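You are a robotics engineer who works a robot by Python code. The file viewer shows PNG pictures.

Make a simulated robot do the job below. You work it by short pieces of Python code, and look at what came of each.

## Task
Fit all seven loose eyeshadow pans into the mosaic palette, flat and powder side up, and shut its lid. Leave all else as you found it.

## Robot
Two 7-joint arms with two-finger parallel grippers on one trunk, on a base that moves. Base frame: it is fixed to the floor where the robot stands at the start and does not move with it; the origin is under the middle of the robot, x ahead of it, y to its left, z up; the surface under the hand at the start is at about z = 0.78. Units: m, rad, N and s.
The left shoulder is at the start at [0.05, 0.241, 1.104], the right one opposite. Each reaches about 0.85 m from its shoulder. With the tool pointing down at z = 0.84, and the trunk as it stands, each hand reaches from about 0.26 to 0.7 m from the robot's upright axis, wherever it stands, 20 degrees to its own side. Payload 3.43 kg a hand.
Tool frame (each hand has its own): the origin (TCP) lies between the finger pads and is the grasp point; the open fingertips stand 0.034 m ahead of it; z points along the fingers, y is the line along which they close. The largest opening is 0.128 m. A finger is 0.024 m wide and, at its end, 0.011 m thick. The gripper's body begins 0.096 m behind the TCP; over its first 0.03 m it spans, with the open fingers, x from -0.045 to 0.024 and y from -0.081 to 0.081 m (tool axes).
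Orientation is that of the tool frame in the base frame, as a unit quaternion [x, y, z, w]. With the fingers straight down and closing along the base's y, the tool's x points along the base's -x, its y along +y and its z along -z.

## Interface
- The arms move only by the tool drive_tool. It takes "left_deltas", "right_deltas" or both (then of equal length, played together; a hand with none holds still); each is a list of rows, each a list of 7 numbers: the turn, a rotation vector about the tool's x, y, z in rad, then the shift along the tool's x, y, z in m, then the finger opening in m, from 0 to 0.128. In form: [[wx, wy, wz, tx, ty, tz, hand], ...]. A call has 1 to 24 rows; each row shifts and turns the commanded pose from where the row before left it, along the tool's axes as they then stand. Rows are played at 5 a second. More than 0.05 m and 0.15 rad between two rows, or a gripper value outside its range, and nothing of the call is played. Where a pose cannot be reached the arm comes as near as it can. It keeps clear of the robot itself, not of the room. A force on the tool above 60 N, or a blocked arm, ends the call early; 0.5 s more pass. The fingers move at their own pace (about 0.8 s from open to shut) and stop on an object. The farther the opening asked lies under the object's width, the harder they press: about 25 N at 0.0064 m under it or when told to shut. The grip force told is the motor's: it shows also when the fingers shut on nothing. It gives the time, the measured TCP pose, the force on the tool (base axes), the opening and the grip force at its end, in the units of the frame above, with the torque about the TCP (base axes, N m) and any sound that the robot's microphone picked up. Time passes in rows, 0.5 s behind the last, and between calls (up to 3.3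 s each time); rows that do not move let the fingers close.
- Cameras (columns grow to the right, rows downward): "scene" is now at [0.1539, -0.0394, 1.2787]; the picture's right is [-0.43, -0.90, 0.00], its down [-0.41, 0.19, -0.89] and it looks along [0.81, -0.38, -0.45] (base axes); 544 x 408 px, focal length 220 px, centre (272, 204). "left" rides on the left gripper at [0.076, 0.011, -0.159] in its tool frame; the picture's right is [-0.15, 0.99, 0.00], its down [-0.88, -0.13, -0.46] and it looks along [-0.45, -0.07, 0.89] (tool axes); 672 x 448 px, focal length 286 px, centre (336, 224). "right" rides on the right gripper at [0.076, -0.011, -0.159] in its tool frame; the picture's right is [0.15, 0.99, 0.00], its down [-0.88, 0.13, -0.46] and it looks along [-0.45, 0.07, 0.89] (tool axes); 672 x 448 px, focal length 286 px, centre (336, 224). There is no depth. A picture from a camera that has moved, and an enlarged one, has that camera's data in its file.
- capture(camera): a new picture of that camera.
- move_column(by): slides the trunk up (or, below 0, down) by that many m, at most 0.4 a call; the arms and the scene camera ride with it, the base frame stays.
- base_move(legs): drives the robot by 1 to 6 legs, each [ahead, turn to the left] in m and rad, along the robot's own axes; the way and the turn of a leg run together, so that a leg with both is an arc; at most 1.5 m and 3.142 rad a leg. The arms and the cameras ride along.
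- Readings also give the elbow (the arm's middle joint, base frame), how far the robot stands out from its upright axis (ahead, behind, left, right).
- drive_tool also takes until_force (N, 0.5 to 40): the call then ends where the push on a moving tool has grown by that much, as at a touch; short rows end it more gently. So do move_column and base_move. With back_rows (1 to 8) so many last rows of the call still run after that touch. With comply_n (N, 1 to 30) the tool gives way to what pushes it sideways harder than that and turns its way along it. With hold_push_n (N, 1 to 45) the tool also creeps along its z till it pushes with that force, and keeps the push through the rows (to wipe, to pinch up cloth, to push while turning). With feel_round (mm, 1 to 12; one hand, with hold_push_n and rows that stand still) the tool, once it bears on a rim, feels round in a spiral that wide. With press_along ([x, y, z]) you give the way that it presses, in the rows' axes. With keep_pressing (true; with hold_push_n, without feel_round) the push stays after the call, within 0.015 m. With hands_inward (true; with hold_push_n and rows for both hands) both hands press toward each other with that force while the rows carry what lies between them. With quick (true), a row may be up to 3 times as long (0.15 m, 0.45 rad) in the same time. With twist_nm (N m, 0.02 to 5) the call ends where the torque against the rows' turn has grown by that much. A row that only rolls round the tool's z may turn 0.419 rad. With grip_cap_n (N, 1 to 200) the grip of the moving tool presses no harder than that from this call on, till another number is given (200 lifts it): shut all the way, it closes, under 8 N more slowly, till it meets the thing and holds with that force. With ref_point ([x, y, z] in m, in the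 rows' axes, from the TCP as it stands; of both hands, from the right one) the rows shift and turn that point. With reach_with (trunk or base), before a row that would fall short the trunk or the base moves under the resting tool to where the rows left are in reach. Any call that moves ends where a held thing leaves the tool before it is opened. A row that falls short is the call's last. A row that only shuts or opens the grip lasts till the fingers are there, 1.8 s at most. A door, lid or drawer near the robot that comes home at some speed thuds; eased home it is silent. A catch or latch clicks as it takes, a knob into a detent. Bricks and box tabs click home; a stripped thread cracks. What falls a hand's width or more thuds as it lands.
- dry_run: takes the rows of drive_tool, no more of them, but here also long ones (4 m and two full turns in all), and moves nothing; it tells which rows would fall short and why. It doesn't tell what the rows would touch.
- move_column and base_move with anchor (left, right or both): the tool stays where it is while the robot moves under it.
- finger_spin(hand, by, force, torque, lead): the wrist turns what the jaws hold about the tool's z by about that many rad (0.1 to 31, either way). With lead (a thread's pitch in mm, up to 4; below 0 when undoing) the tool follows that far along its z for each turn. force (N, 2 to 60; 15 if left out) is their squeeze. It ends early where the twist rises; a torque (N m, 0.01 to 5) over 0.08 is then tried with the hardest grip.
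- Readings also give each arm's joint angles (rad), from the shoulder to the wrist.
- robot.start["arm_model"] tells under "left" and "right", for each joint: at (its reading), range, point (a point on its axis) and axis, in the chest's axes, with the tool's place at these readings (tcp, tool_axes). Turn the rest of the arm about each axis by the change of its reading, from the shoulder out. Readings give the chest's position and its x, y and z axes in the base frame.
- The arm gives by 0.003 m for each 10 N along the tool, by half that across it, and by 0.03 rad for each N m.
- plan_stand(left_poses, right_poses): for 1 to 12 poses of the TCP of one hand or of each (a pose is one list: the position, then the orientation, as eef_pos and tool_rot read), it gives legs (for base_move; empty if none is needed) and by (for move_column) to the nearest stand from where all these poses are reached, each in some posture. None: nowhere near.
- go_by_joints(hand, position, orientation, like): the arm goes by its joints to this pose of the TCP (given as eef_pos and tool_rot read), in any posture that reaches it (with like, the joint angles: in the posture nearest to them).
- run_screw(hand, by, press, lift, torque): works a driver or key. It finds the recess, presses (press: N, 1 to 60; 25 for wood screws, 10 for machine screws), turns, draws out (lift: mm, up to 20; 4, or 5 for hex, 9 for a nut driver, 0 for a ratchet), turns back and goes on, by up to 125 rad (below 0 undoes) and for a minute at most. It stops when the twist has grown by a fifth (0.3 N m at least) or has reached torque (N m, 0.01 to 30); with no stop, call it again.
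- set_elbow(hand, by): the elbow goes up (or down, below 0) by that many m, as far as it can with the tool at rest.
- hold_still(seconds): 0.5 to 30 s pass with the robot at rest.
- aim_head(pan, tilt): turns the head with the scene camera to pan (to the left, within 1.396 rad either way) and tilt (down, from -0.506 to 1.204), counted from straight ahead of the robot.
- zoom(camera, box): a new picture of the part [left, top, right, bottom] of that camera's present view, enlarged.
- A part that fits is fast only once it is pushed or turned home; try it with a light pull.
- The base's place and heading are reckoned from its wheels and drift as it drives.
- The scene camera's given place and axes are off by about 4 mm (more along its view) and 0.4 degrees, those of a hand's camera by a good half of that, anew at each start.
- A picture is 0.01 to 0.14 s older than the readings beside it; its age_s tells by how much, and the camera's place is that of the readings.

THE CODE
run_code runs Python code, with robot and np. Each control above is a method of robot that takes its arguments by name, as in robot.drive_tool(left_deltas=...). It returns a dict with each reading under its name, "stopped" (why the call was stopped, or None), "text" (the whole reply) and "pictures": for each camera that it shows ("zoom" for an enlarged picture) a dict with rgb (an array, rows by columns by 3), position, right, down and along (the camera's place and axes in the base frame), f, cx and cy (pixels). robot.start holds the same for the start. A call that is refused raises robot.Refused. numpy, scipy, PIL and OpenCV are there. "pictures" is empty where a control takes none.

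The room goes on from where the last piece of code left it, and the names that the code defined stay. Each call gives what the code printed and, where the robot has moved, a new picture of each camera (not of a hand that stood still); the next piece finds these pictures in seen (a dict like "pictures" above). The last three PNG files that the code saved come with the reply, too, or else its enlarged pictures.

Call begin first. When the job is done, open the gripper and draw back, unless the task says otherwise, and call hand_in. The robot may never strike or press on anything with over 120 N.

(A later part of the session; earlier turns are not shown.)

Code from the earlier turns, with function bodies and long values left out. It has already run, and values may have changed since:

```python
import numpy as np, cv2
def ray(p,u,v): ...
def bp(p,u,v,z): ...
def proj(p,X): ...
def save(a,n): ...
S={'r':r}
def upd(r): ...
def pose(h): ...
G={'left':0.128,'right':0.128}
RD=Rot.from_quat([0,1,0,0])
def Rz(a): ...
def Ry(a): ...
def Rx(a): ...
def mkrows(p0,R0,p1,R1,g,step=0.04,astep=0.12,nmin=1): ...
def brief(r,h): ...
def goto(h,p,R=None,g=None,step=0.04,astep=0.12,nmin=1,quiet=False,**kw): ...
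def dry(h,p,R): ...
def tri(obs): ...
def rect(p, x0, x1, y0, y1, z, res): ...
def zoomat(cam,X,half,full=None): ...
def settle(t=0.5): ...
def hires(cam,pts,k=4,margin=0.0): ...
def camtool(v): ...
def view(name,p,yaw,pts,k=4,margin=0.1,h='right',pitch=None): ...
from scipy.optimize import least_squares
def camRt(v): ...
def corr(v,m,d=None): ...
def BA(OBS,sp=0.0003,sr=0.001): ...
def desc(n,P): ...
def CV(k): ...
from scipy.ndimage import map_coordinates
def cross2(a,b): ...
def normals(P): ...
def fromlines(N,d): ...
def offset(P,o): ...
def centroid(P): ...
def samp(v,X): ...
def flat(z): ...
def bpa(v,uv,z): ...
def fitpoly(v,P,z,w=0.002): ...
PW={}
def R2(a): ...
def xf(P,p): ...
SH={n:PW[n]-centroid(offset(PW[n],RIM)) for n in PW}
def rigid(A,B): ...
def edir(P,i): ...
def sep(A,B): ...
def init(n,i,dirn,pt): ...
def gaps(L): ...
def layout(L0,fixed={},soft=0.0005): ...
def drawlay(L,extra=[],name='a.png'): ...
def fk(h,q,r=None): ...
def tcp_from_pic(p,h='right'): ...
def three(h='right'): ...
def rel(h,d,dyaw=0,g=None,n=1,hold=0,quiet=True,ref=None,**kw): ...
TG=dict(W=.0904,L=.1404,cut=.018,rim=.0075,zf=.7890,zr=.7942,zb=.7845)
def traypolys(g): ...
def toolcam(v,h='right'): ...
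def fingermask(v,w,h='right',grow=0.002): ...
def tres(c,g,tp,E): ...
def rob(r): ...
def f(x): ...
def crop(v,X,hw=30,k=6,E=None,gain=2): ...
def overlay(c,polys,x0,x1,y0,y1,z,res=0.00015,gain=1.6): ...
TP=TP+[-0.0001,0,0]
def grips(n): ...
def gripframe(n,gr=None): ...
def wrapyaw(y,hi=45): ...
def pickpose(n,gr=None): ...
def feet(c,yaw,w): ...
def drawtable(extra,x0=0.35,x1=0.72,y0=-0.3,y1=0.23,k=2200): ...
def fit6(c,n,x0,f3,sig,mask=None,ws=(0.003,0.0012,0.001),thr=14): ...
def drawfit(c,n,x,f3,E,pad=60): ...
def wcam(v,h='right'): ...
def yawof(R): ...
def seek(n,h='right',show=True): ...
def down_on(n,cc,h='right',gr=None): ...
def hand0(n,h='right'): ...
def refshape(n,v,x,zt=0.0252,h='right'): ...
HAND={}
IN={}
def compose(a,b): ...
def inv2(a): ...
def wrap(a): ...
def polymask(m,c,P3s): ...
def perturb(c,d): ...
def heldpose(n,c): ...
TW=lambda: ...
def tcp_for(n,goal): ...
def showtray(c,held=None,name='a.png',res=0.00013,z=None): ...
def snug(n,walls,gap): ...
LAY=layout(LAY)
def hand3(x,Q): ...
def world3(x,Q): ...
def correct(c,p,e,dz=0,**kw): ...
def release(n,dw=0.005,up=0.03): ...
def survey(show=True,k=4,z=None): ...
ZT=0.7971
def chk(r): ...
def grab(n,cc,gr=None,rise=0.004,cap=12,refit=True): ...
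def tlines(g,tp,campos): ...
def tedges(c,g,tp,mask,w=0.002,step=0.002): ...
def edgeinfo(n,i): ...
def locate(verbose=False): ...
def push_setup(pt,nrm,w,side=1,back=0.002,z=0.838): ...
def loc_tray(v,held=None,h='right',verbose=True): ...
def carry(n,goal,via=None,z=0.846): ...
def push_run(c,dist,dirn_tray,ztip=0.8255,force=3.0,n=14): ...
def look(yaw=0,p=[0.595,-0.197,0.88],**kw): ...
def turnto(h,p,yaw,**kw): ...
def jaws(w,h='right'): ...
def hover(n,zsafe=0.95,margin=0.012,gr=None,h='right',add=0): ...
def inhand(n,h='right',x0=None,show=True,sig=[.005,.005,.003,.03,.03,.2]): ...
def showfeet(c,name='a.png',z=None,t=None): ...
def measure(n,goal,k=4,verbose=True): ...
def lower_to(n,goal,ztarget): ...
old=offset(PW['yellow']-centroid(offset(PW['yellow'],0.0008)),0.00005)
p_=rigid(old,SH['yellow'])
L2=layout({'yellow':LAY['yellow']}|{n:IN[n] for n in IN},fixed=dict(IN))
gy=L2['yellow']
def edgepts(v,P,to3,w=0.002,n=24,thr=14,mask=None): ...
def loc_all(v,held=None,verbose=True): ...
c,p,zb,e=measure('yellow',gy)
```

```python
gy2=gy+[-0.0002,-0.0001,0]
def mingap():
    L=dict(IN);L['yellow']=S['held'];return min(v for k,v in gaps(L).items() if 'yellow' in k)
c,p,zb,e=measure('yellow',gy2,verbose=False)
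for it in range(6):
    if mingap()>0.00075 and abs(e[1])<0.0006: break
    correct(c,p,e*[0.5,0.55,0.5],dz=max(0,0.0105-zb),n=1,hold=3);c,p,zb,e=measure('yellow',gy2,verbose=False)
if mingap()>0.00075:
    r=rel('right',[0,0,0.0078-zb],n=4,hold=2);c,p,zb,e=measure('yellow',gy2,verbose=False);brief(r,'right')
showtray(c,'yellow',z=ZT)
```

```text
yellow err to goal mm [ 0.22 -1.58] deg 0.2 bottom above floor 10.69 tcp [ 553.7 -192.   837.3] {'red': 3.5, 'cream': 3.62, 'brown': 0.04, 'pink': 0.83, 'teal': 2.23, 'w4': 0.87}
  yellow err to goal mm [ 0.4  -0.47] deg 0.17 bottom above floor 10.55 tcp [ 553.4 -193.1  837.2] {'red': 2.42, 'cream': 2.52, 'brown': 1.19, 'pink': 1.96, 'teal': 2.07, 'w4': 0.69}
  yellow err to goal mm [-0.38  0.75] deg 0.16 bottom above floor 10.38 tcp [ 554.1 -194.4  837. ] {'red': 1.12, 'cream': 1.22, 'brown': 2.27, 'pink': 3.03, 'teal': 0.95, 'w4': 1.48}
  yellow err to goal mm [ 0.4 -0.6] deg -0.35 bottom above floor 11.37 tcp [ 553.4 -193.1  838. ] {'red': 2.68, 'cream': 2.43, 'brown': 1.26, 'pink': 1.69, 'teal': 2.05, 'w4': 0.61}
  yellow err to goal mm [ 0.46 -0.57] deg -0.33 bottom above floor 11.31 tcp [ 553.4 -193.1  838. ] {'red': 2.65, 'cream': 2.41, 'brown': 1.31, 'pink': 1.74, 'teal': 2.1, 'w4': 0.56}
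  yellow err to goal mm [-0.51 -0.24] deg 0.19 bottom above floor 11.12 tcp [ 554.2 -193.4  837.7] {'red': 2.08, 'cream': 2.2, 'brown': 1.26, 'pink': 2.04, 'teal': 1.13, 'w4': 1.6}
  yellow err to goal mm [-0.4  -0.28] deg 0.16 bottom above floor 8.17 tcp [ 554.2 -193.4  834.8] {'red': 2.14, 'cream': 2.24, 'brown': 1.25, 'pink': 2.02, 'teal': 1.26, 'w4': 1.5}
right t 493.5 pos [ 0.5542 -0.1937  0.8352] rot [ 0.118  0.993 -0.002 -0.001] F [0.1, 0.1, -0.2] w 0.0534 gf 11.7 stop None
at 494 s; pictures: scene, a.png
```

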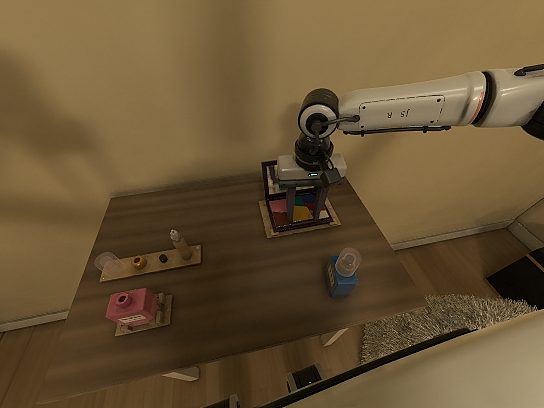

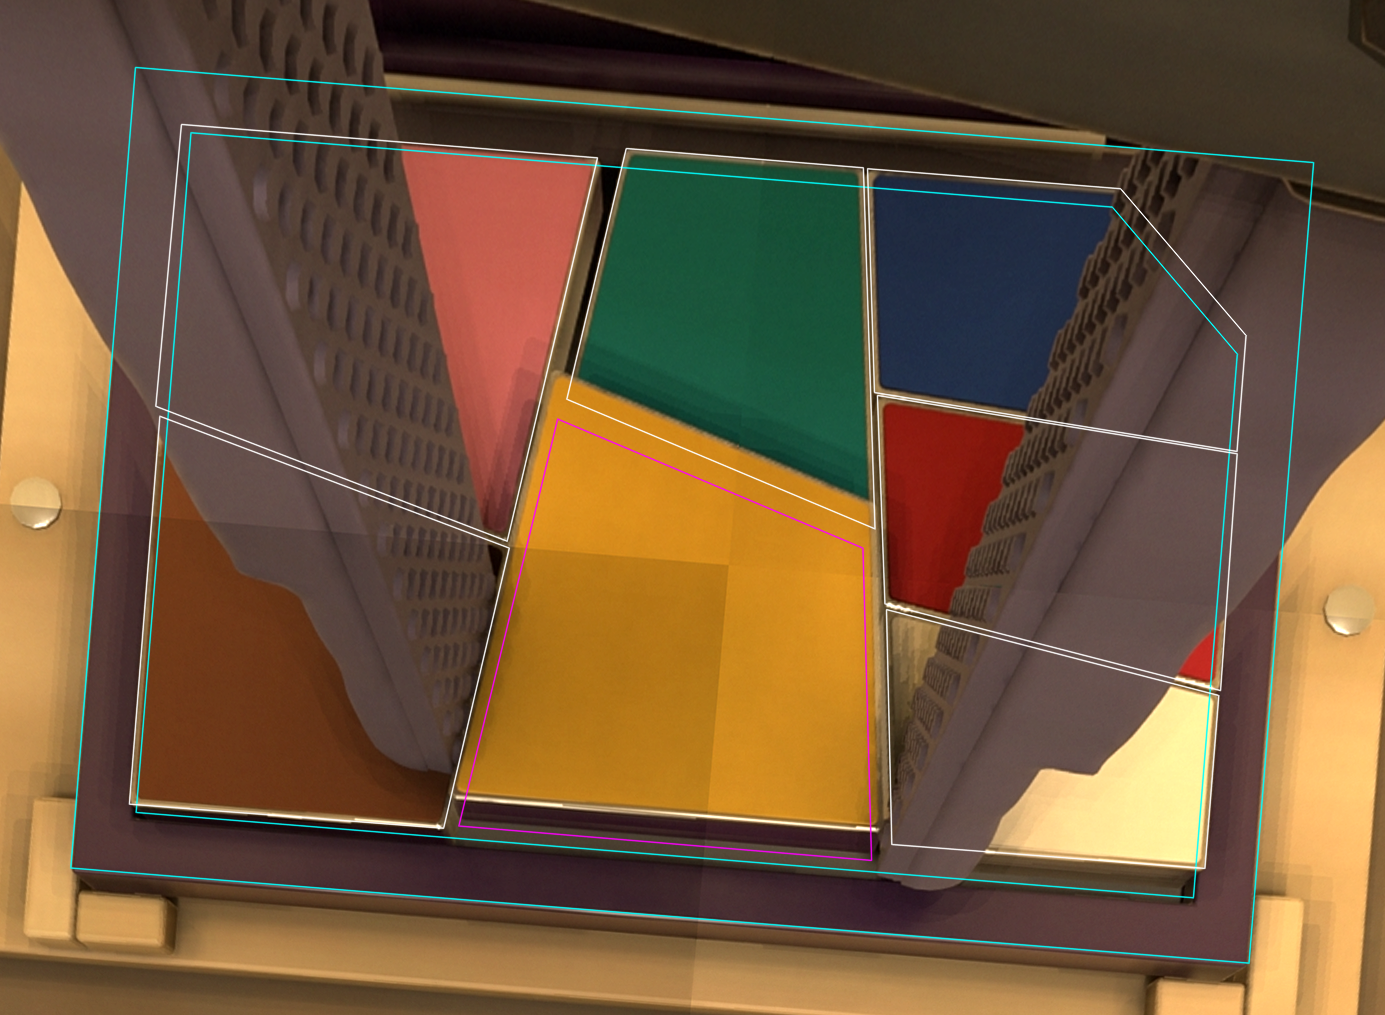

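```python
r=rel('right',[0,0,0.0055-zb],n=4,hold=2,quiet=False);c,p,zb,e=measure('yellow',gy2,verbose=False)
if zb>0.0062:
    r=rel('right',[0,0,-0.0007],n=1,hold=2,quiet=False);c,p,zb,e=measure('yellow',gy2,verbose=False)
def survey(show=True,k=4,z=None):
    v=hires('right',TW(),k,0.003);c=loc_all(v,verbose=False);m=fingermask(v,S['r']['right_grip_width'],grow=0.001)
    for n in IN:
        pw=compose(TP,IN[n])
        x,E,e=fit6(c,n,[pw[0],pw[1],ZT,0,0,pw[2]],world3,[.005,.005,.003,.05,.05,.2],m,ws=(0.002,0.001))
        x2,E,e2=fit6(c,n,[x[0],x[1],ZT,0,0,x[5]],world3,[.005,.005,.00003,.0003,.0003,.2],m,ws=(0.0012,0.001))
        p=compose(inv2(TP),x2[[0,1,5]]);d=p-IN[n]
        print(' ',n,'top z',round(x[2]*1000,1),'tilt',np.degrees(x[3:5]).round(1),'res',round(e,2),round(e2,2),'moved',(d[:2]*1000).round(2),np.degrees(wrap(d[2])).round(2))
        if e2<1: IN[n]=p
    print({k:round(float(v)*1000,2) for k,v in gaps(IN).items()})
    if show: showtray(c,z=z or ZT)
    S['c']=c;return c
if zb<0.0066 and mingap()>0.0003:
    release('yellow',dw=0.005);look()
else: showtray(c,'yellow',z=ZT)
```

```text
right t 494.8 pos [ 0.5546 -0.1937  0.8333] rot [ 0.118  0.993 -0.002 -0.001] F [-0.1, 0.7, -0.3] w 0.0534 gf 12.1 stop None
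  yellow err to goal mm [-0.63  0.74] deg 0.15 bottom above floor 5.12 tcp [ 554.4 -194.4  831.8] {'red': 1.1, 'cream': 1.19, 'brown': 2.24, 'pink': 2.99, 'teal': 0.72, 'w4': 1.74}
right t 496.4 pos [ 0.5546 -0.1938  0.8333] rot [ 0.118  0.993 -0.002 -0.001] F [0.0, 0.5, 0.6] w 0.0584 gf 0.1 stop None
right t 497.9 pos [ 0.5551 -0.1945  0.8622] rot [ 0.118  0.993 -0.002 -0.001] F [0.6, -0.4, -0.3] w 0.0584 gf 0.0 stop None
right t 499.0 pos [ 0.5942 -0.1974  0.8805] rot [0.    1.    0.001 0.   ] F [-0.5, -0.7, 0.5] w 0.1279 gf 0.0 stop None
  blue top z 797.0 tilt [0.  0.5] res 0.08 0.11 moved [-0.03  0.02] 0.01
  red top z 797.2 tilt [-0.8  1.7] res 0.13 0.37 moved [-0.    0.01] 0.05
  cream top z 798.1 tilt [ 1.1 -0.8] res 0.12 0.33 moved [-0.02 -0.02] 0.02
  brown top z 798.3 tilt [ 0.3 -0.8] res 0.11 0.63 moved [0.   0.44] -0.08
  pink top z 797.6 tilt [ 0.4 -0.2] res 0.12 0.3 moved [-0.05  0.02] -0.05
  teal top z 796.3 tilt [-0.1  0.2] res 0.07 0.32 moved [-0.01 -0.06] -0.08
  yellow top z 797.0 tilt [-0.  -0.3] res 0.04 0.06 moved [ 0.17 -0.06] 0.14
{('blue', 'w1'): -0.16, ('blue', 'w2'): -0.28, ('blue', 'w3'): 0.03, ('blue', 'red'): 0.26, ('blue', 'teal'): 0.43, ('red', 'w3'): -0.36, ('red', 'cream'): 0.68, ('red', 'teal'): 0.8, ('red', 'yellow'): 1.04, ('cream', 'w3'): -0.21, ('cream', 'w4'): 2.8, ('cream', 'yellow'): 1.07, ('brown', 'w0'): -0.36, ('brown', 'w4'): 0.11, ('brown', 'pink'): 0.82, ('brown', 'yellow'): 2.8, ('pink', 'w0'): -0.62, ('pink', 'w1'): 1.33, ('pink', 'teal'): 3.37, ('pink', 'yellow'): 3.03, ('teal', 'w1'): -0.24, ('teal', 'yellow'): 0.54, ('yellow', 'w4'): 1.98}
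at 500 s; pictures: scene, right, a.png
```

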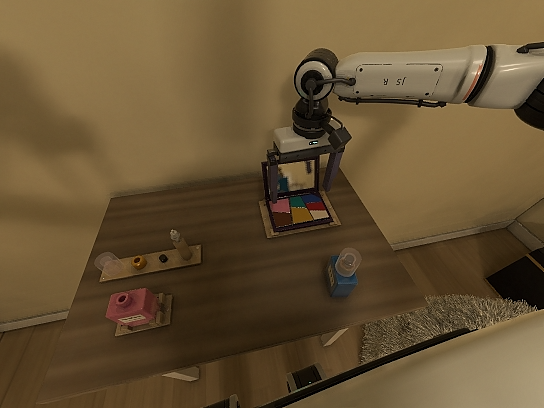

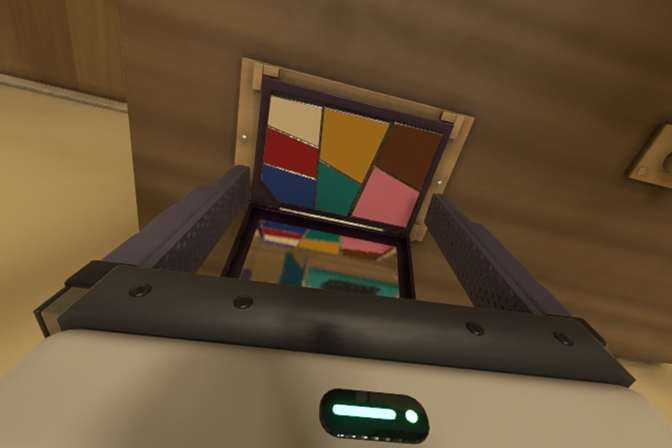

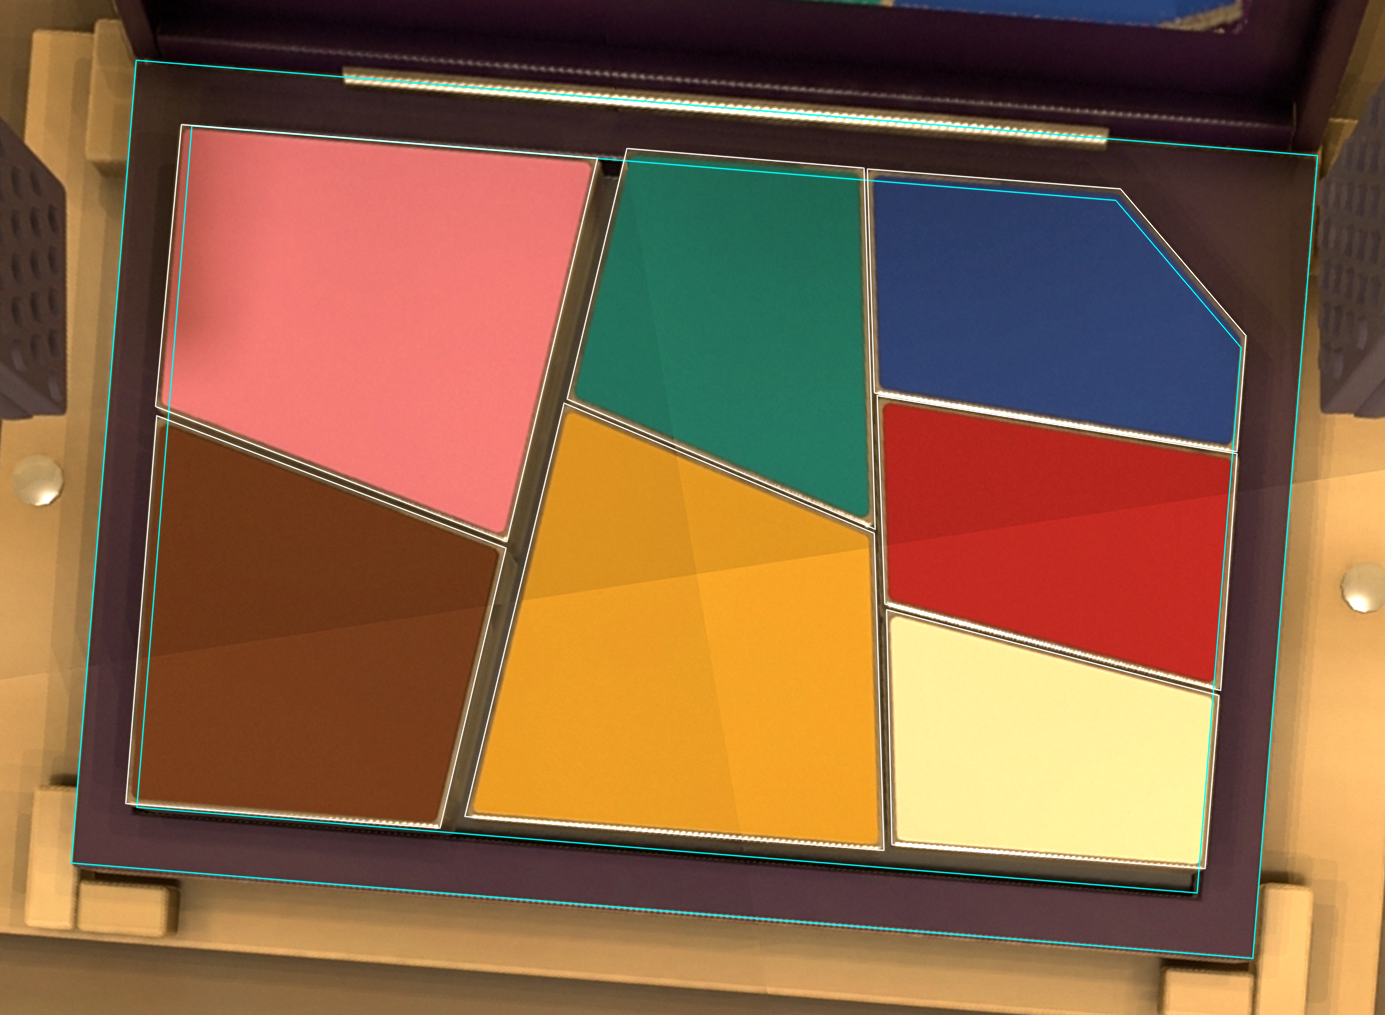

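```python
cA=S['c'];INA={n:IN[n].copy() for n in IN}
cB=look(-94.6,[0.585,-0.215,0.90],show=False)
# two-view heights of all pan corners
for n in IN:
    pw=compose(TP,IN[n]);Ps=[]
    for c in (cA,cB):
        P=fitpoly(c,xf(SH[n],pw),ZT,0.0012);Ps.append(proj(c,flat(ZT)(P)))
    print(n,[round(tri([(cA,*a),(cB,*b)])[0][2]*1000,1) for a,b in zip(*Ps)])
z=zoomat('scene',[0.59,-0.195,0.80],0.1);save(np.clip(z['rgb']*1.4,0,255).astype(np.uint8),'a.png')
HX,HZ=0.098,0.7955
def T3(X,Y,z): return np.array([*xf(np.array([[X,Y]]),TP)[0],z])
def lidpt(r,th,t,Y=-0.07):
    th=np.radians(th);return T3(HX-r*np.cos(th)+t*np.sin(th),Y,HZ+r*np.sin(th)+t*np.cos(th))
def drawlid(c,th,im=None):
    im=np.clip(c['rgb']*1.5,0,255).astype(np.uint8)
    for t,col in ((0,(0,255,0)),(0.008,(0,255,255))):
        U=proj(c,np.array([lidpt(r,th,t,Y) for r,Y in((0,.008),(.106,.008),(.106,-.148),(0,-.148))]))
        cv2.polylines(im,[np.round(U).astype(np.int32)],True,col,1)
    return im
v=hires('right',[lidpt(r,110,0,Y) for r in(0,.115) for Y in(.01,-.15)],2,0.01);c=wcam(v);save(drawlid(c,110),'b.png')
```

```text
right t 502.8 pos [ 0.5851 -0.2153  0.8988] rot [ 0.734  0.68  -0.001  0.003] F [-0.7, -0.6, -0.3] w 0.1279 gf 0.1 stop None
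  blue top z 797.3 tilt [-0.  -0.1] res 0.08 0.1 moved [ 0.02 -0.05] 0.06
  red top z 795.6 tilt [-0.8 -0.6] res 0.12 0.28 moved [-0.09 -0.04] -0.13
  cream top z 798.1 tilt [0.5 0.6] res 0.09 0.22 moved [0.05 0.04] -0.02
  brown top z 797.2 tilt [ 0.  -1.1] res 0.08 0.1 moved [0.09 0.08] 0.06
  pink top z 797.7 tilt [0.6 0.1] res 0.17 0.2 moved [-0.07 -0.04] 0.15
  teal top z 796.3 tilt [-0.1 -1.1] res 0.1 0.24 moved [-0.07 -0.01] 0.09
  yellow top z 796.7 tilt [ 0.1 -0.1] res 0.09 0.15 moved [-0.01 -0.08] 0.04
{('blue', 'w1'): -0.19, ('blue', 'w2'): -0.34, ('blue', 'w3'): -0.04, ('blue', 'red'): 0.32, ('blue', 'teal'): 0.49, ('red', 'w3'): -0.36, ('red', 'cream'): 0.53, ('red', 'teal'): 0.86, ('red', 'yellow'): 1.0, ('cream', 'w3'): -0.17, ('cream', 'w4'): 2.86, ('cream', 'yellow'): 0.94, ('brown', 'w0'): -0.46, ('brown', 'w4'): 0.18, ('brown', 'pink'): 0.75, ('brown', 'yellow'): 2.97, ('pink', 'w0'): -0.54, ('pink', 'w1'): 1.35, ('pink', 'teal'): 3.35, ('pink', 'yellow'): 3.0, ('teal', 'w1'): -0.14, ('teal', 'yellow'): 0.48, ('yellow', 'w4'): 1.95}
blue [np.float64(797.4), np.float64(796.8), np.float64(797.3), np.float64(797.3), np.float64(797.2)]
red [np.float64(797.5), np.float64(797.3), np.float64(797.0), np.float64(797.6)]
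cream [np.float64(797.0), np.float64(796.7), np.float64(797.0), np.float64(797.1)]
brown [np.float64(796.9), np.float64(796.3), np.float64(797.2), np.float64(797.5)]
pink [np.float64(797.5), np.float64(797.4), np.float64(797.2), np.float64(797.4)]
teal [np.float64(797.7), np.float64(797.1), np.float64(797.1), np.float64(797.1)]
yellow [np.float64(797.1), np.float64(797.4), np.float64(797.4), np.float64(797.3)]
at 503 s; pictures: scene, right, a.png, b.png
```

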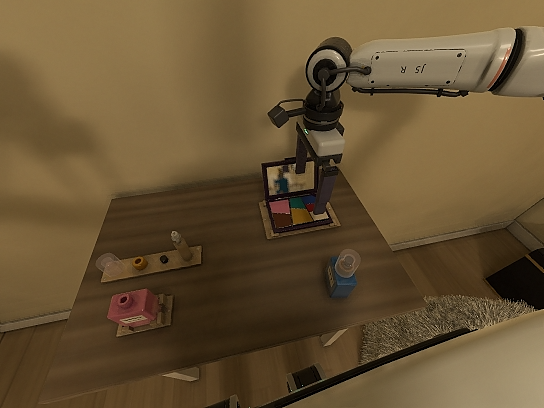

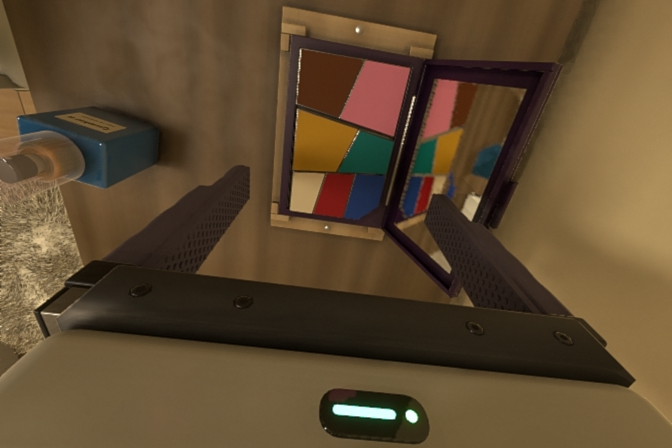

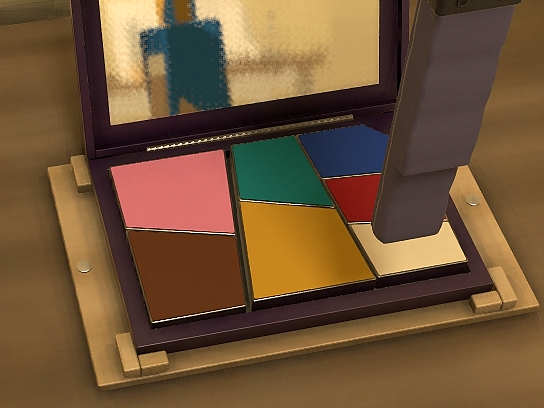

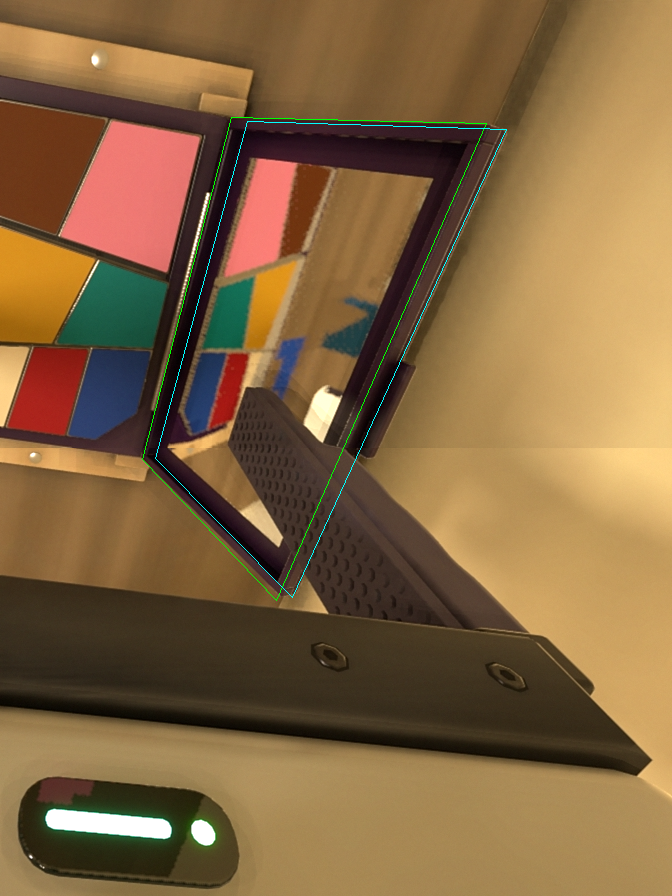

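```python
HZ=0.7948
chk(rel('right',[-0.02,0,0],n=2));chk(rel('right',[0,0,0.07],n=3))
def Rcage(phi): return Rz(np.degrees(TP[2]))*Ry(-phi)*Rz(-90)*RD
def cage(th,phi,w=0.032,depth=0.018,back=0.004):
    R=Rcage(phi);Q=lidpt(0.109,th,0.008)
    return Q+R.apply([0,-(w/2-back),depth-0.034]),R
pc,Rc=cage(110,15);print(pc)
up=Rc.apply([0,0,-0.04])
rel('right',[0,0,0],g=0.032,hold=4,grip_cap_n=200);jaws(0.032)
chk(goto('right',pc+up+[0,0,0.01],Rc,step=0.02));chk(goto('right',pc+up*0.65,Rc,step=0.005));settle()
p,R=pose('right');v=hires('right',[p+R.apply([0,0,0.04])],4,0.04);c=wcam(v);im=drawlid(c,110)
for s in(-1,1):
    U=proj(c,np.array([pc+Rc.apply([x,s*0.016,0.034]) for x in(-.012,.012)]));cv2.line(im,tuple(U[0].astype(int).tolist()),tuple(U[1].astype(int).tolist()),(255,0,0),2)
save(im,'a.png');print(c['tcp'],pc+up*0.65)
```

```text
[ 0.6684 -0.2017  0.9068]
right t 508.4 pos [ 0.6587 -0.2005  0.9578] rot [0.73  0.671 0.089 0.095] F [-0.3, -1.1, 0.2] w 0.0323 gf 0.0 stop None
right t 509.9 pos [ 0.6616 -0.2042  0.9321] rot [0.73  0.671 0.09  0.094] F [-0.2, 0.0, -0.3] w 0.0323 gf 0.1 stop None
[ 0.6611 -0.2027  0.9324] [ 0.6617 -0.2011  0.932 ]
at 510 s; pictures: scene, right, a.png
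```

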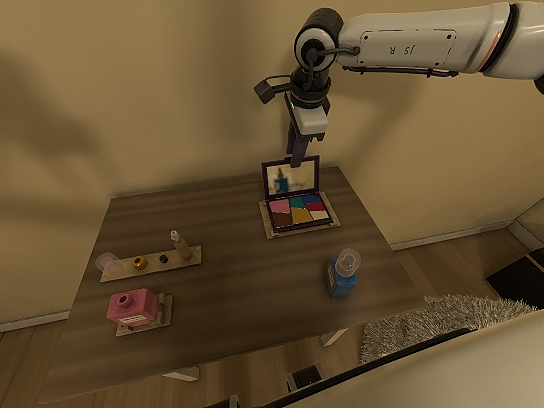

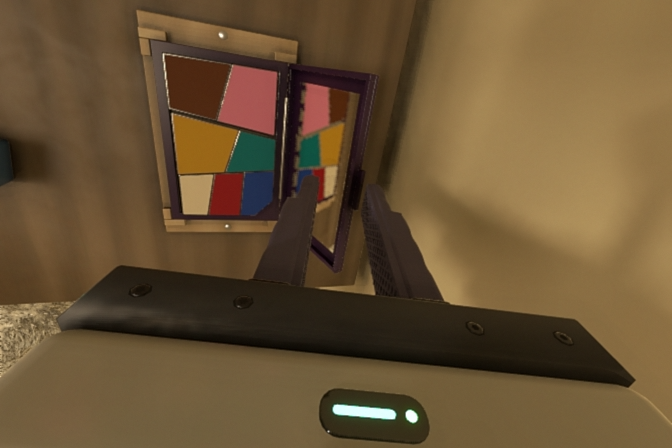

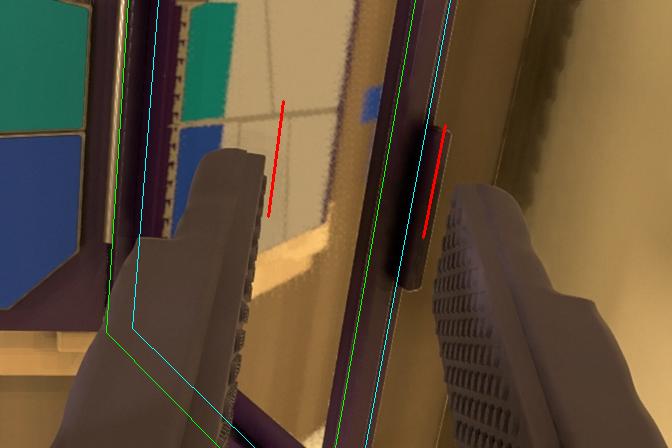

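```python
def lidangle(c,lo=0,hi=115):
    """angle at which the lid's left top outline best matches picture edges"""
    g=cv2.GaussianBlur(c['rgb'][...,1].astype(np.float32),(0,0),1.0);G_=np.hypot(cv2.Sobel(g,cv2.CV_32F,1,0),cv2.Sobel(g,cv2.CV_32F,0,1));best=[]
    for th in np.arange(lo,hi,0.25):
        U=proj(c,np.array([lidpt(.106,th,.008 if th>60 else .007,Y) for Y in np.linspace(0.006,-0.05,30)]))-.5
        best.append((np.median(map_coordinates(G_,[U[:,1],U[:,0]],order=1)),th))
    return max(best)[1]
def path(h,poses,g=None,**kw):
    p0,R0=pose(h);rows=[]
    if g is not None: G[h]=g
    for p,R in poses: rows+=mkrows(p0,R0,p,R,G[h]);p0,R0=p,R
    r=upd(robot.drive_tool(**{h+'_deltas':rows},**kw));brief(r,h)
    ex=[l for l in r['text'].split('\n') if 'sound' in l.lower() or 'click' in l.lower() or 'thud' in l.lower()]
    if ex: print(ex)
    return r
def lidview(th,name='a.png'):
    v=hires('right',[lidpt(r,th,0,Y) for r in(0,.125) for Y in(.015,-.15)],2,0.02);c=wcam(v);save(drawlid(c,th),name);return c
chk(goto('right',pc,Rc,step=0.003,until_force=2.5))
r=path('right',[cage(th,15) for th in np.linspace(109,93,12)],until_force=6)
lidview(95,'a.png')
r=path('right',[cage(th,15) for th in np.linspace(94,98,3)]);settle(1.0)
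lidview(95,'b.png');
```

```text
right t 513.1 pos [ 0.6682 -0.2004  0.9095] rot [0.727 0.673 0.089 0.097] F [0.1, 0.4, 0.0] w 0.0323 gf 0.0 stop stopped in row 9 (right hand): the force on the tool changed by as much as was asked; the commanded pose now lies on the row's line, as far along as the tool got
Traceback (most recent call last):
  File "code89", line 19, in <module>
    chk(goto('right',pc,Rc,step=0.003,until_force=2.5))
    ~~~^^^^^^^^^^^^^^^^^^^^^^^^^^^^^^^^^^^^^^^^^^^^^^^^
  File "code50", line 10, in chk
    if r['stopped']: raise RuntimeError(r['stopped'])
                     ^^^^^^^^^^^^^^^^^^^^^^^^^^^^^^^^
RuntimeError: stopped in row 9 (right hand): the force on the tool changed by as much as was asked; the commanded pose now lies on the row's line, as far along as the tool got
at 513 s; pictures: scene, right
```

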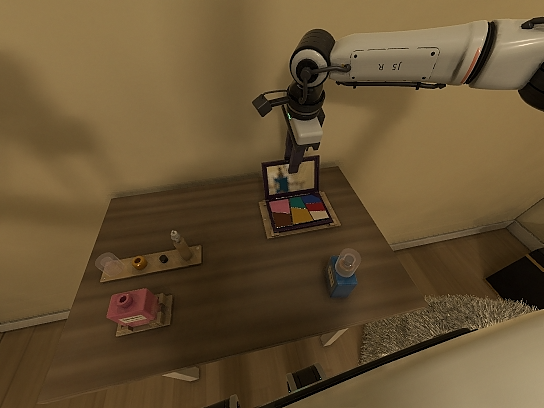

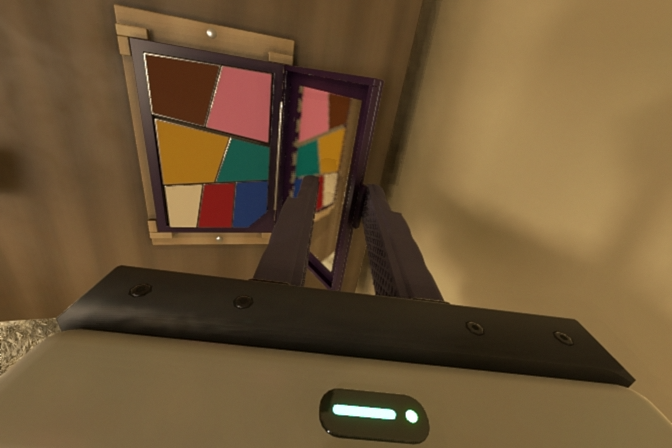

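```python
settle();p,R=pose('right');v=hires('right',[p+R.apply([0,0,0.03])],4,0.03);c=wcam(v);save(drawlid(c,110),'a.png')
for s in(-1,1):
    q=p+R.apply([0,s*0.016,0.034]);X=xf(q[None,:2],inv2(TP))[0];th=np.radians(110);dx,dz=X[0]-HX,q[2]-HZ
    print(s,'r',-dx*np.cos(th)+dz*np.sin(th),'t',dx*np.sin(th)+dz*np.cos(th))
z=zoomat('scene',lidpt(.1,110,0),0.06);save(np.clip(z['rgb']*1.5,0,255).astype(np.uint8),'b.png')
```

```text
-1 r 0.08082920468530029 t -0.005666479785355536
1 r 0.09928201977590191 t 0.020477017403560574
at 514 s; pictures: scene, a.png, b.png
```

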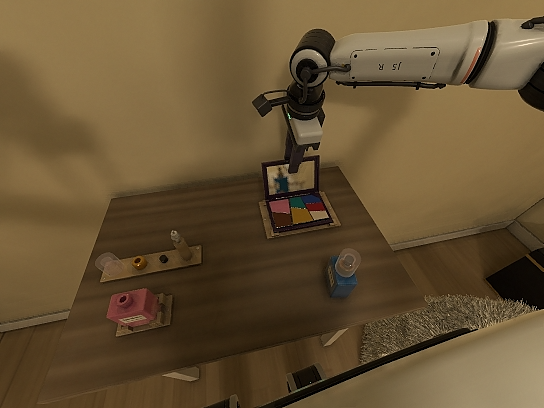

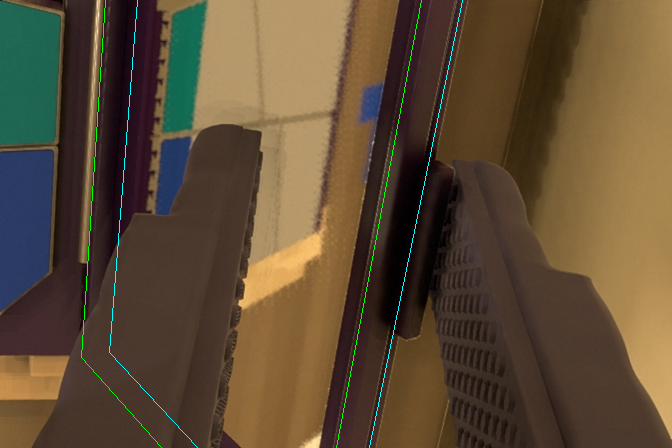

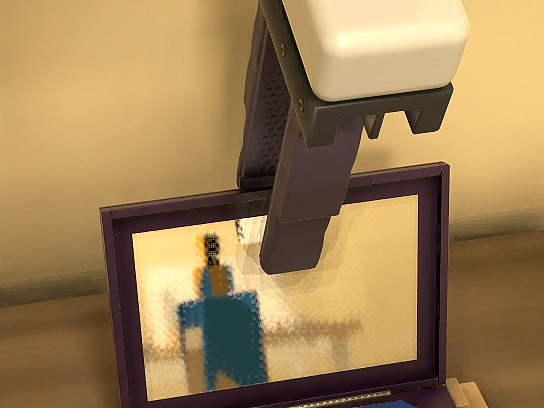

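```python
r=path('right',[cage(th,15) for th in np.linspace(108.5,93,12)],until_force=7)
lidview(95,'a.png')
r=path('right',[cage(th,15) for th in np.linspace(94,98,3)]);settle(1.0)
lidview(95,'b.png');
```

```text
right t 516.3 pos [ 0.6361 -0.1985  0.9149] rot [0.727 0.673 0.09  0.098] F [-0.4, 0.3, 0.1] w 0.0323 gf 0.0 stop None
right t 517.2 pos [ 0.6482 -0.1984  0.9131] rot [0.731 0.67  0.086 0.094] F [-0.4, 0.2, 0.4] w 0.0323 gf 0.0 stop None
at 518 s; pictures: scene, right, a.png, b.png
```

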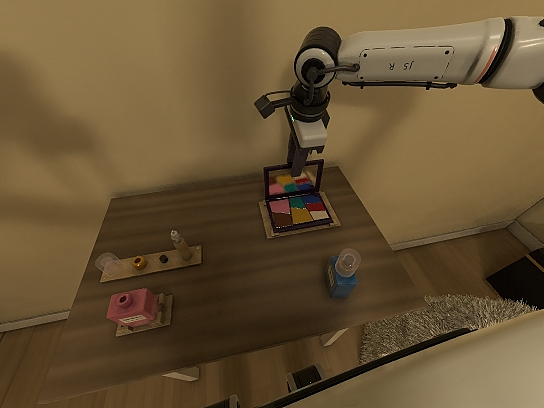

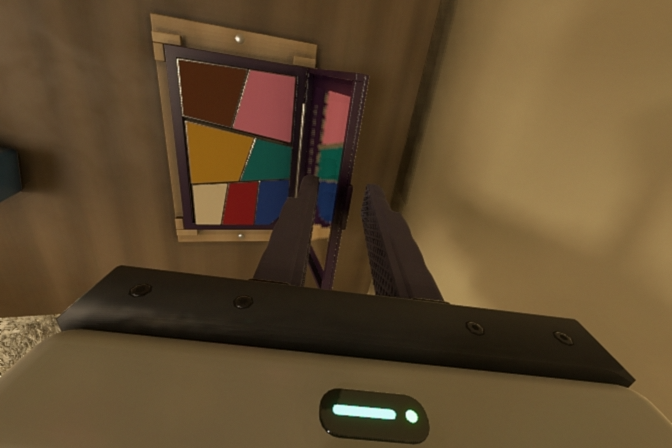

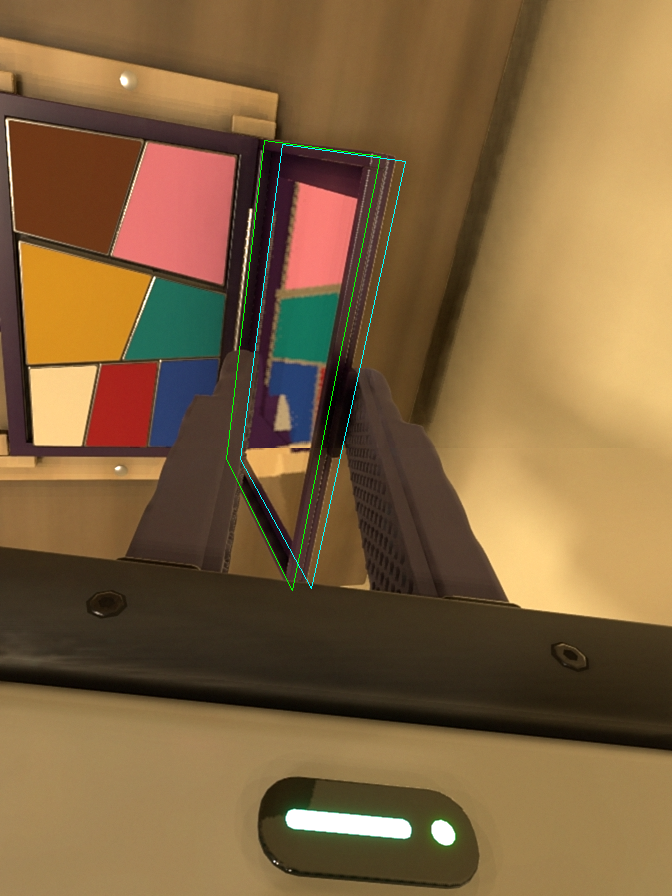

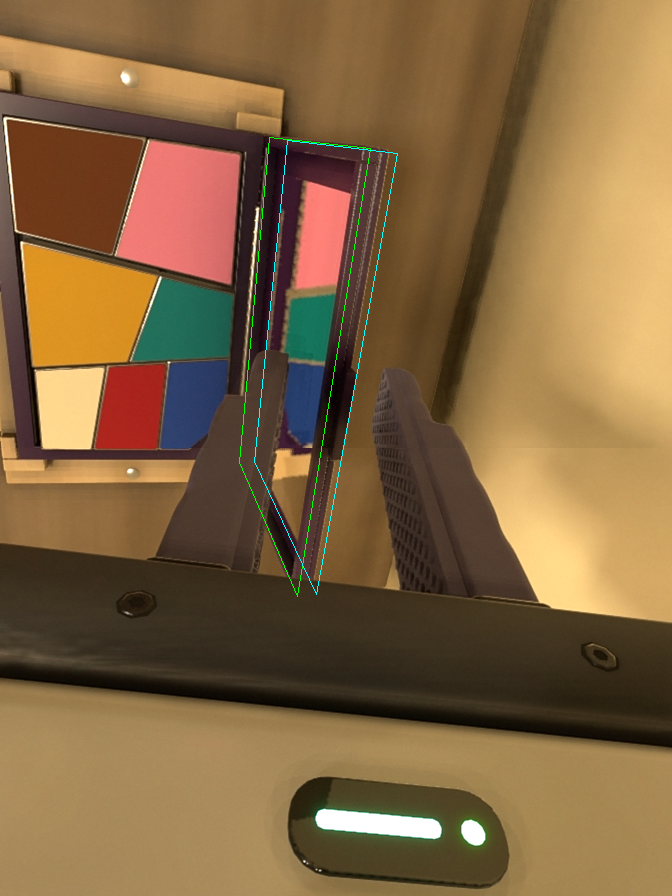

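```python
r=path('right',[cage(th,15,depth=0.016) for th in np.linspace(95,54,22)],until_force=7);settle(1.0)
lidview(52,'a.png');
```

```text
right t 523.2 pos [ 0.5664 -0.1966  0.9025] rot [0.729 0.673 0.087 0.093] F [0.7, -0.5, 0.1] w 0.0323 gf 0.3 stop None
at 524 s; pictures: scene, right, a.png
```

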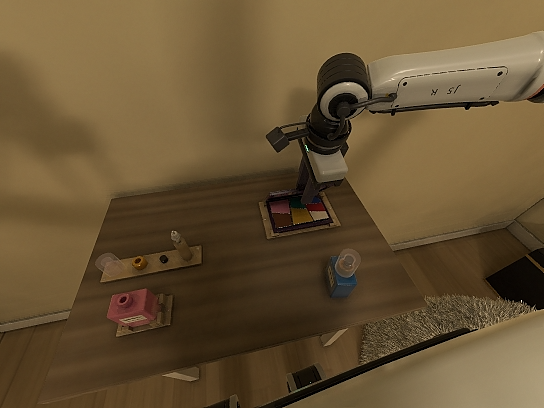

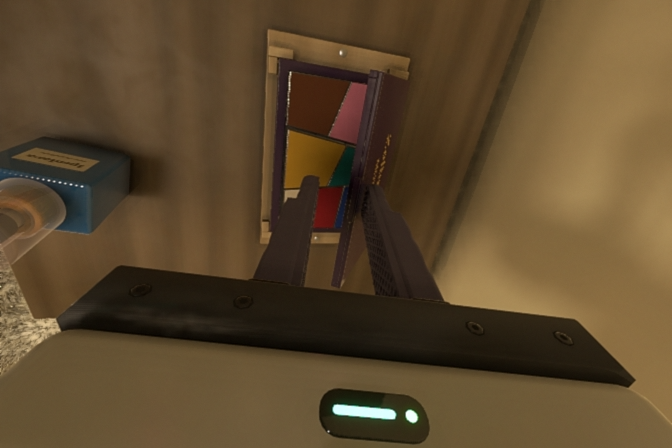

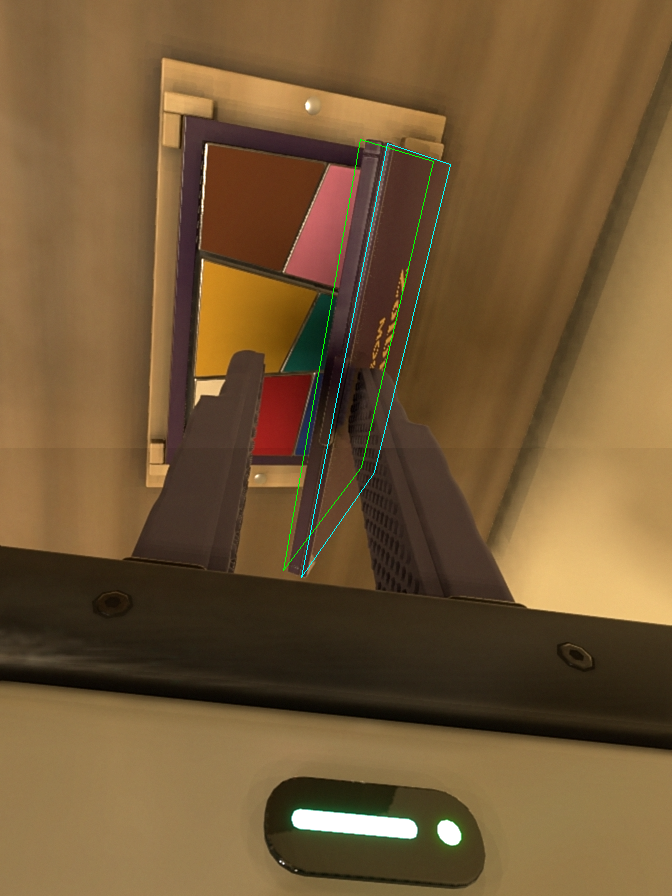

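```python
def tipon(th,phi,w=0.032,r=0.096):
    R=Rcage(phi);return lidpt(r,th,0.0085)-R.apply([0,w/2,0.034]),R
print(tipon(52,15)[0],pose('right')[0])
r=path('right',[tipon(th,15) for th in np.linspace(51,20,20)],until_force=7);settle(1.0)
lidview(20,'a.png');
```

```text
[ 0.563  -0.1932  0.9044] [ 0.5665 -0.1964  0.9026]
right t 528.7 pos [ 0.5275 -0.1888  0.8645] rot [0.727 0.673 0.09  0.098] F [0.5, -0.5, 0.3] w 0.0323 gf 0.0 stop None
at 530 s; pictures: scene, right, a.png
```

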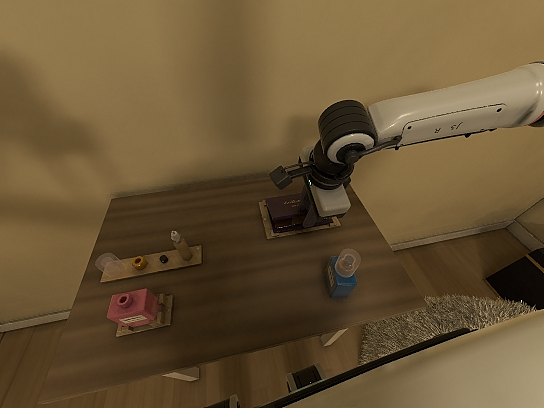

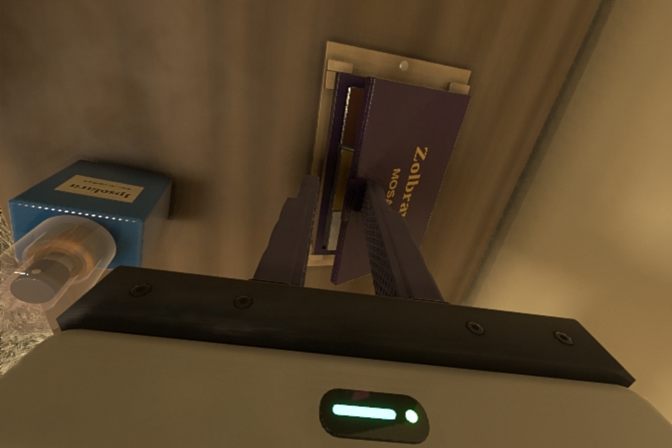

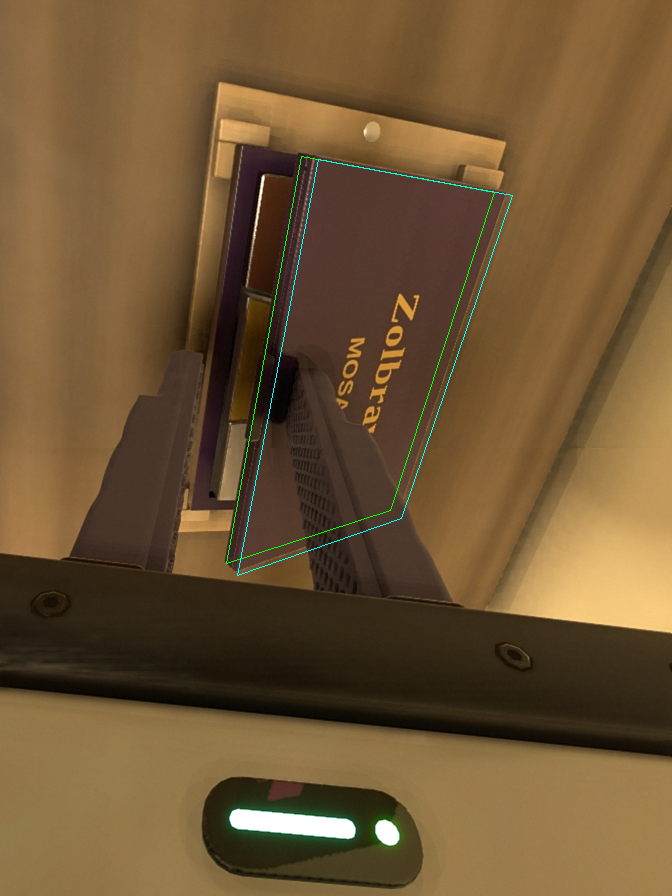

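```python
chk(rel('right',[-0.004,0,0.035],n=4))
Rv=Rz(np.degrees(TP[2])-90)*RD
chk(goto('right',T3(0.008,-0.07,0.90),Rv,step=0.01))
rel('right',[0,0,0],g=0.0,hold=4);jaws(0.0)
chk(goto('right',T3(0.008,-0.07,0.878),Rv,step=0.01))
r=rel('right',[0,0,-0.034],n=12,until_force=4,quiet=False)
if not r['stopped']:
    r=rel('right',[0,0,-0.014],n=14,until_force=4);print(r['text'])
settle();brief(S['r'],'right');three()
z=zoomat('scene',T3(0.03,-0.07,0.8),0.11);save(np.clip(z['rgb']*1.8,0,255).astype(np.uint8),'a.png')
```

```text
right t 532.2 pos [ 0.5492 -0.1916  0.9007] rot [ 0.734  0.679 -0.002 -0.001] F [-0.1, 0.8, -0.3] w 0.0323 gf 0.1 stop None
right t 534.7 pos [ 0.548  -0.1921  0.8768] rot [0.736 0.677 0.    0.002] F [-0.3, -0.1, -0.9] w 0.0 gf 18.8 stop None
right t 537.6 pos [ 0.547  -0.1953  0.8445] rot [0.736 0.677 0.    0.002] F [0.3, 0.1, -0.8] w 0.0 gf 18.7 stop None
right t 540.4 pos [ 0.5485 -0.1933  0.8363] rot [0.736 0.677 0.    0.002] F [0.0, -0.5, 0.9] w 0.0 gf 18.9 stop stopped in row 11 (right hand): the force on the tool changed by as much as was asked; the commanded pose now lies on the row's line, as far along as the tool got
clock: 540.4
left_eef_pos: [0.4556, 0.2999, 1.0466]
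left_tool_rot: [0.001, 1.0, 0.0, -0.001]
left_force: [-0.7, 0.4, -0.7]
left_wrist_torque: [-0.02, -0.02, 0.0]
left_grip_width: 0.0644
left_grasp_force: 0.0
left_joint angles: [1.997, 1.141, -1.454, 2.018, -1.171, 1.939, -2.189]
left_elbow: [0.2806, 0.5147, 1.1676]
right_eef_pos: [0.5485, -0.1933, 0.8363]
right_tool_rot: [0.736, 0.677, 0.0, 0.002]
right_force: [0.0, -0.5, 0.9]
right_wrist_torque: [0.0, 0.02, -0.02]
right_grip_width: 0.0
right_grasp_force: 18.9
right_joint angles: [1.772, 0.749, -1.934, 1.843, -1.492, 1.318, -0.421]
right_elbow: [0.3887, -0.4387, 1.1449]
right joints allow a turn about the tool's z of: [3.491, -2.443]
trunk travel left (down, up): [-0.277, 0.124]
robot x, y, heading: [0.1, 0.0023, 0.006]
stands out: [0.514, 0.28, 0.579, 0.507]
chest position: [0.0987, 0.0009, 1.1045]
chest axes: [[1.0, 0.0051, 0.0001], [-0.0051, 1.0, 0.0], [-0.0001, 0.0, 1.0]]
head pan, tilt: [-0.302, 0.848]
heard: click
stopped in row 11 (right hand): the force on the tool changed by as much as was asked; the commanded pose now lies on the row's line, as far along as the tool got
right t 540.9 pos [ 0.5485 -0.1933  0.8364] rot [0.736 0.677 0.    0.002] F [-0.1, 0.0, 0.5] w 0.0 gf 19.1 stop None
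eef [ 548.5 -193.3  836.4] pic [ 548.9 -192.5  836.8] fk [ 547.2 -193.2  835.6] ang [array([  0.  ,  -0.26, -94.78]), array([  0.08,  -0.43, -94.97])]
at 541 s; pictures: scene, right, a.png
```

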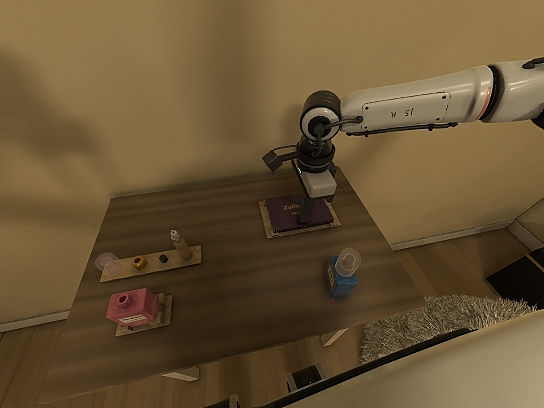

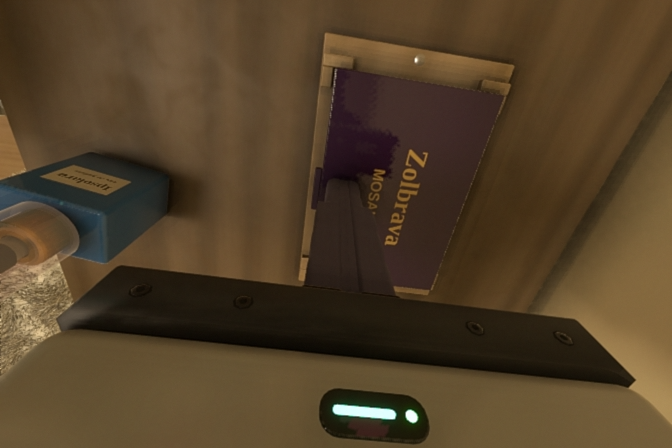

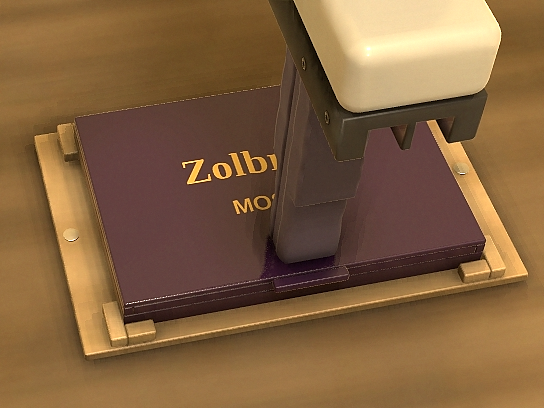

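```python
chk(rel('right',[0,0,0.14],n=7))
chk(goto('right',[0.50,-0.33,1.04],Rz(-20)*RD,g=0.128));jaws(0.128)
rel('left',[0,0,0],g=0.128,hold=5)
settle(3)
z=zoomat('scene',T3(0.03,-0.07,0.8),0.10);save(cv2.resize(np.clip(z['rgb']*1.8,0,255).astype(np.uint8),None,fx=2,fy=2,interpolation=cv2.INTER_CUBIC),'a.png')
now=robot.capture(camera='scene')['pictures']['scene'];nl=robot.capture(camera='left')['pictures']['left'];nr=robot.capture(camera='right')['pictures']['right']
save(np.hstack([rect(nr,0.27,0.80,-0.42,0.33,0.78,0.001),rect(robot.start['pictures']['right'],0.27,0.80,-0.42,0.33,0.78,0.001)]),'b.png')
for n,X in dict(blue=[0.3805,-0.2036,0.8925],pump=[0.532,0.0892,0.8919],pink=[0.4365,0.1798,0.8644]).items(): print(n,proj(now,X),proj(nl,X))
```

```text
right t 545.3 pos [ 0.4995 -0.3318  1.0382] rot [ 0.171  0.985 -0.001  0.001] F [-0.1, 0.0, 0.5] w 0.128 gf 0.2 stop None
blue [[348.453  259.7263]] [[-125.7038  159.3556]]
pump [[173.7946 231.7677]] [[180.5808 241.5969]]
pink [[123.5306 299.669 ]] [[232.6015 151.6544]]
at 550 s; pictures: scene, right, left, a.png, b.png
```

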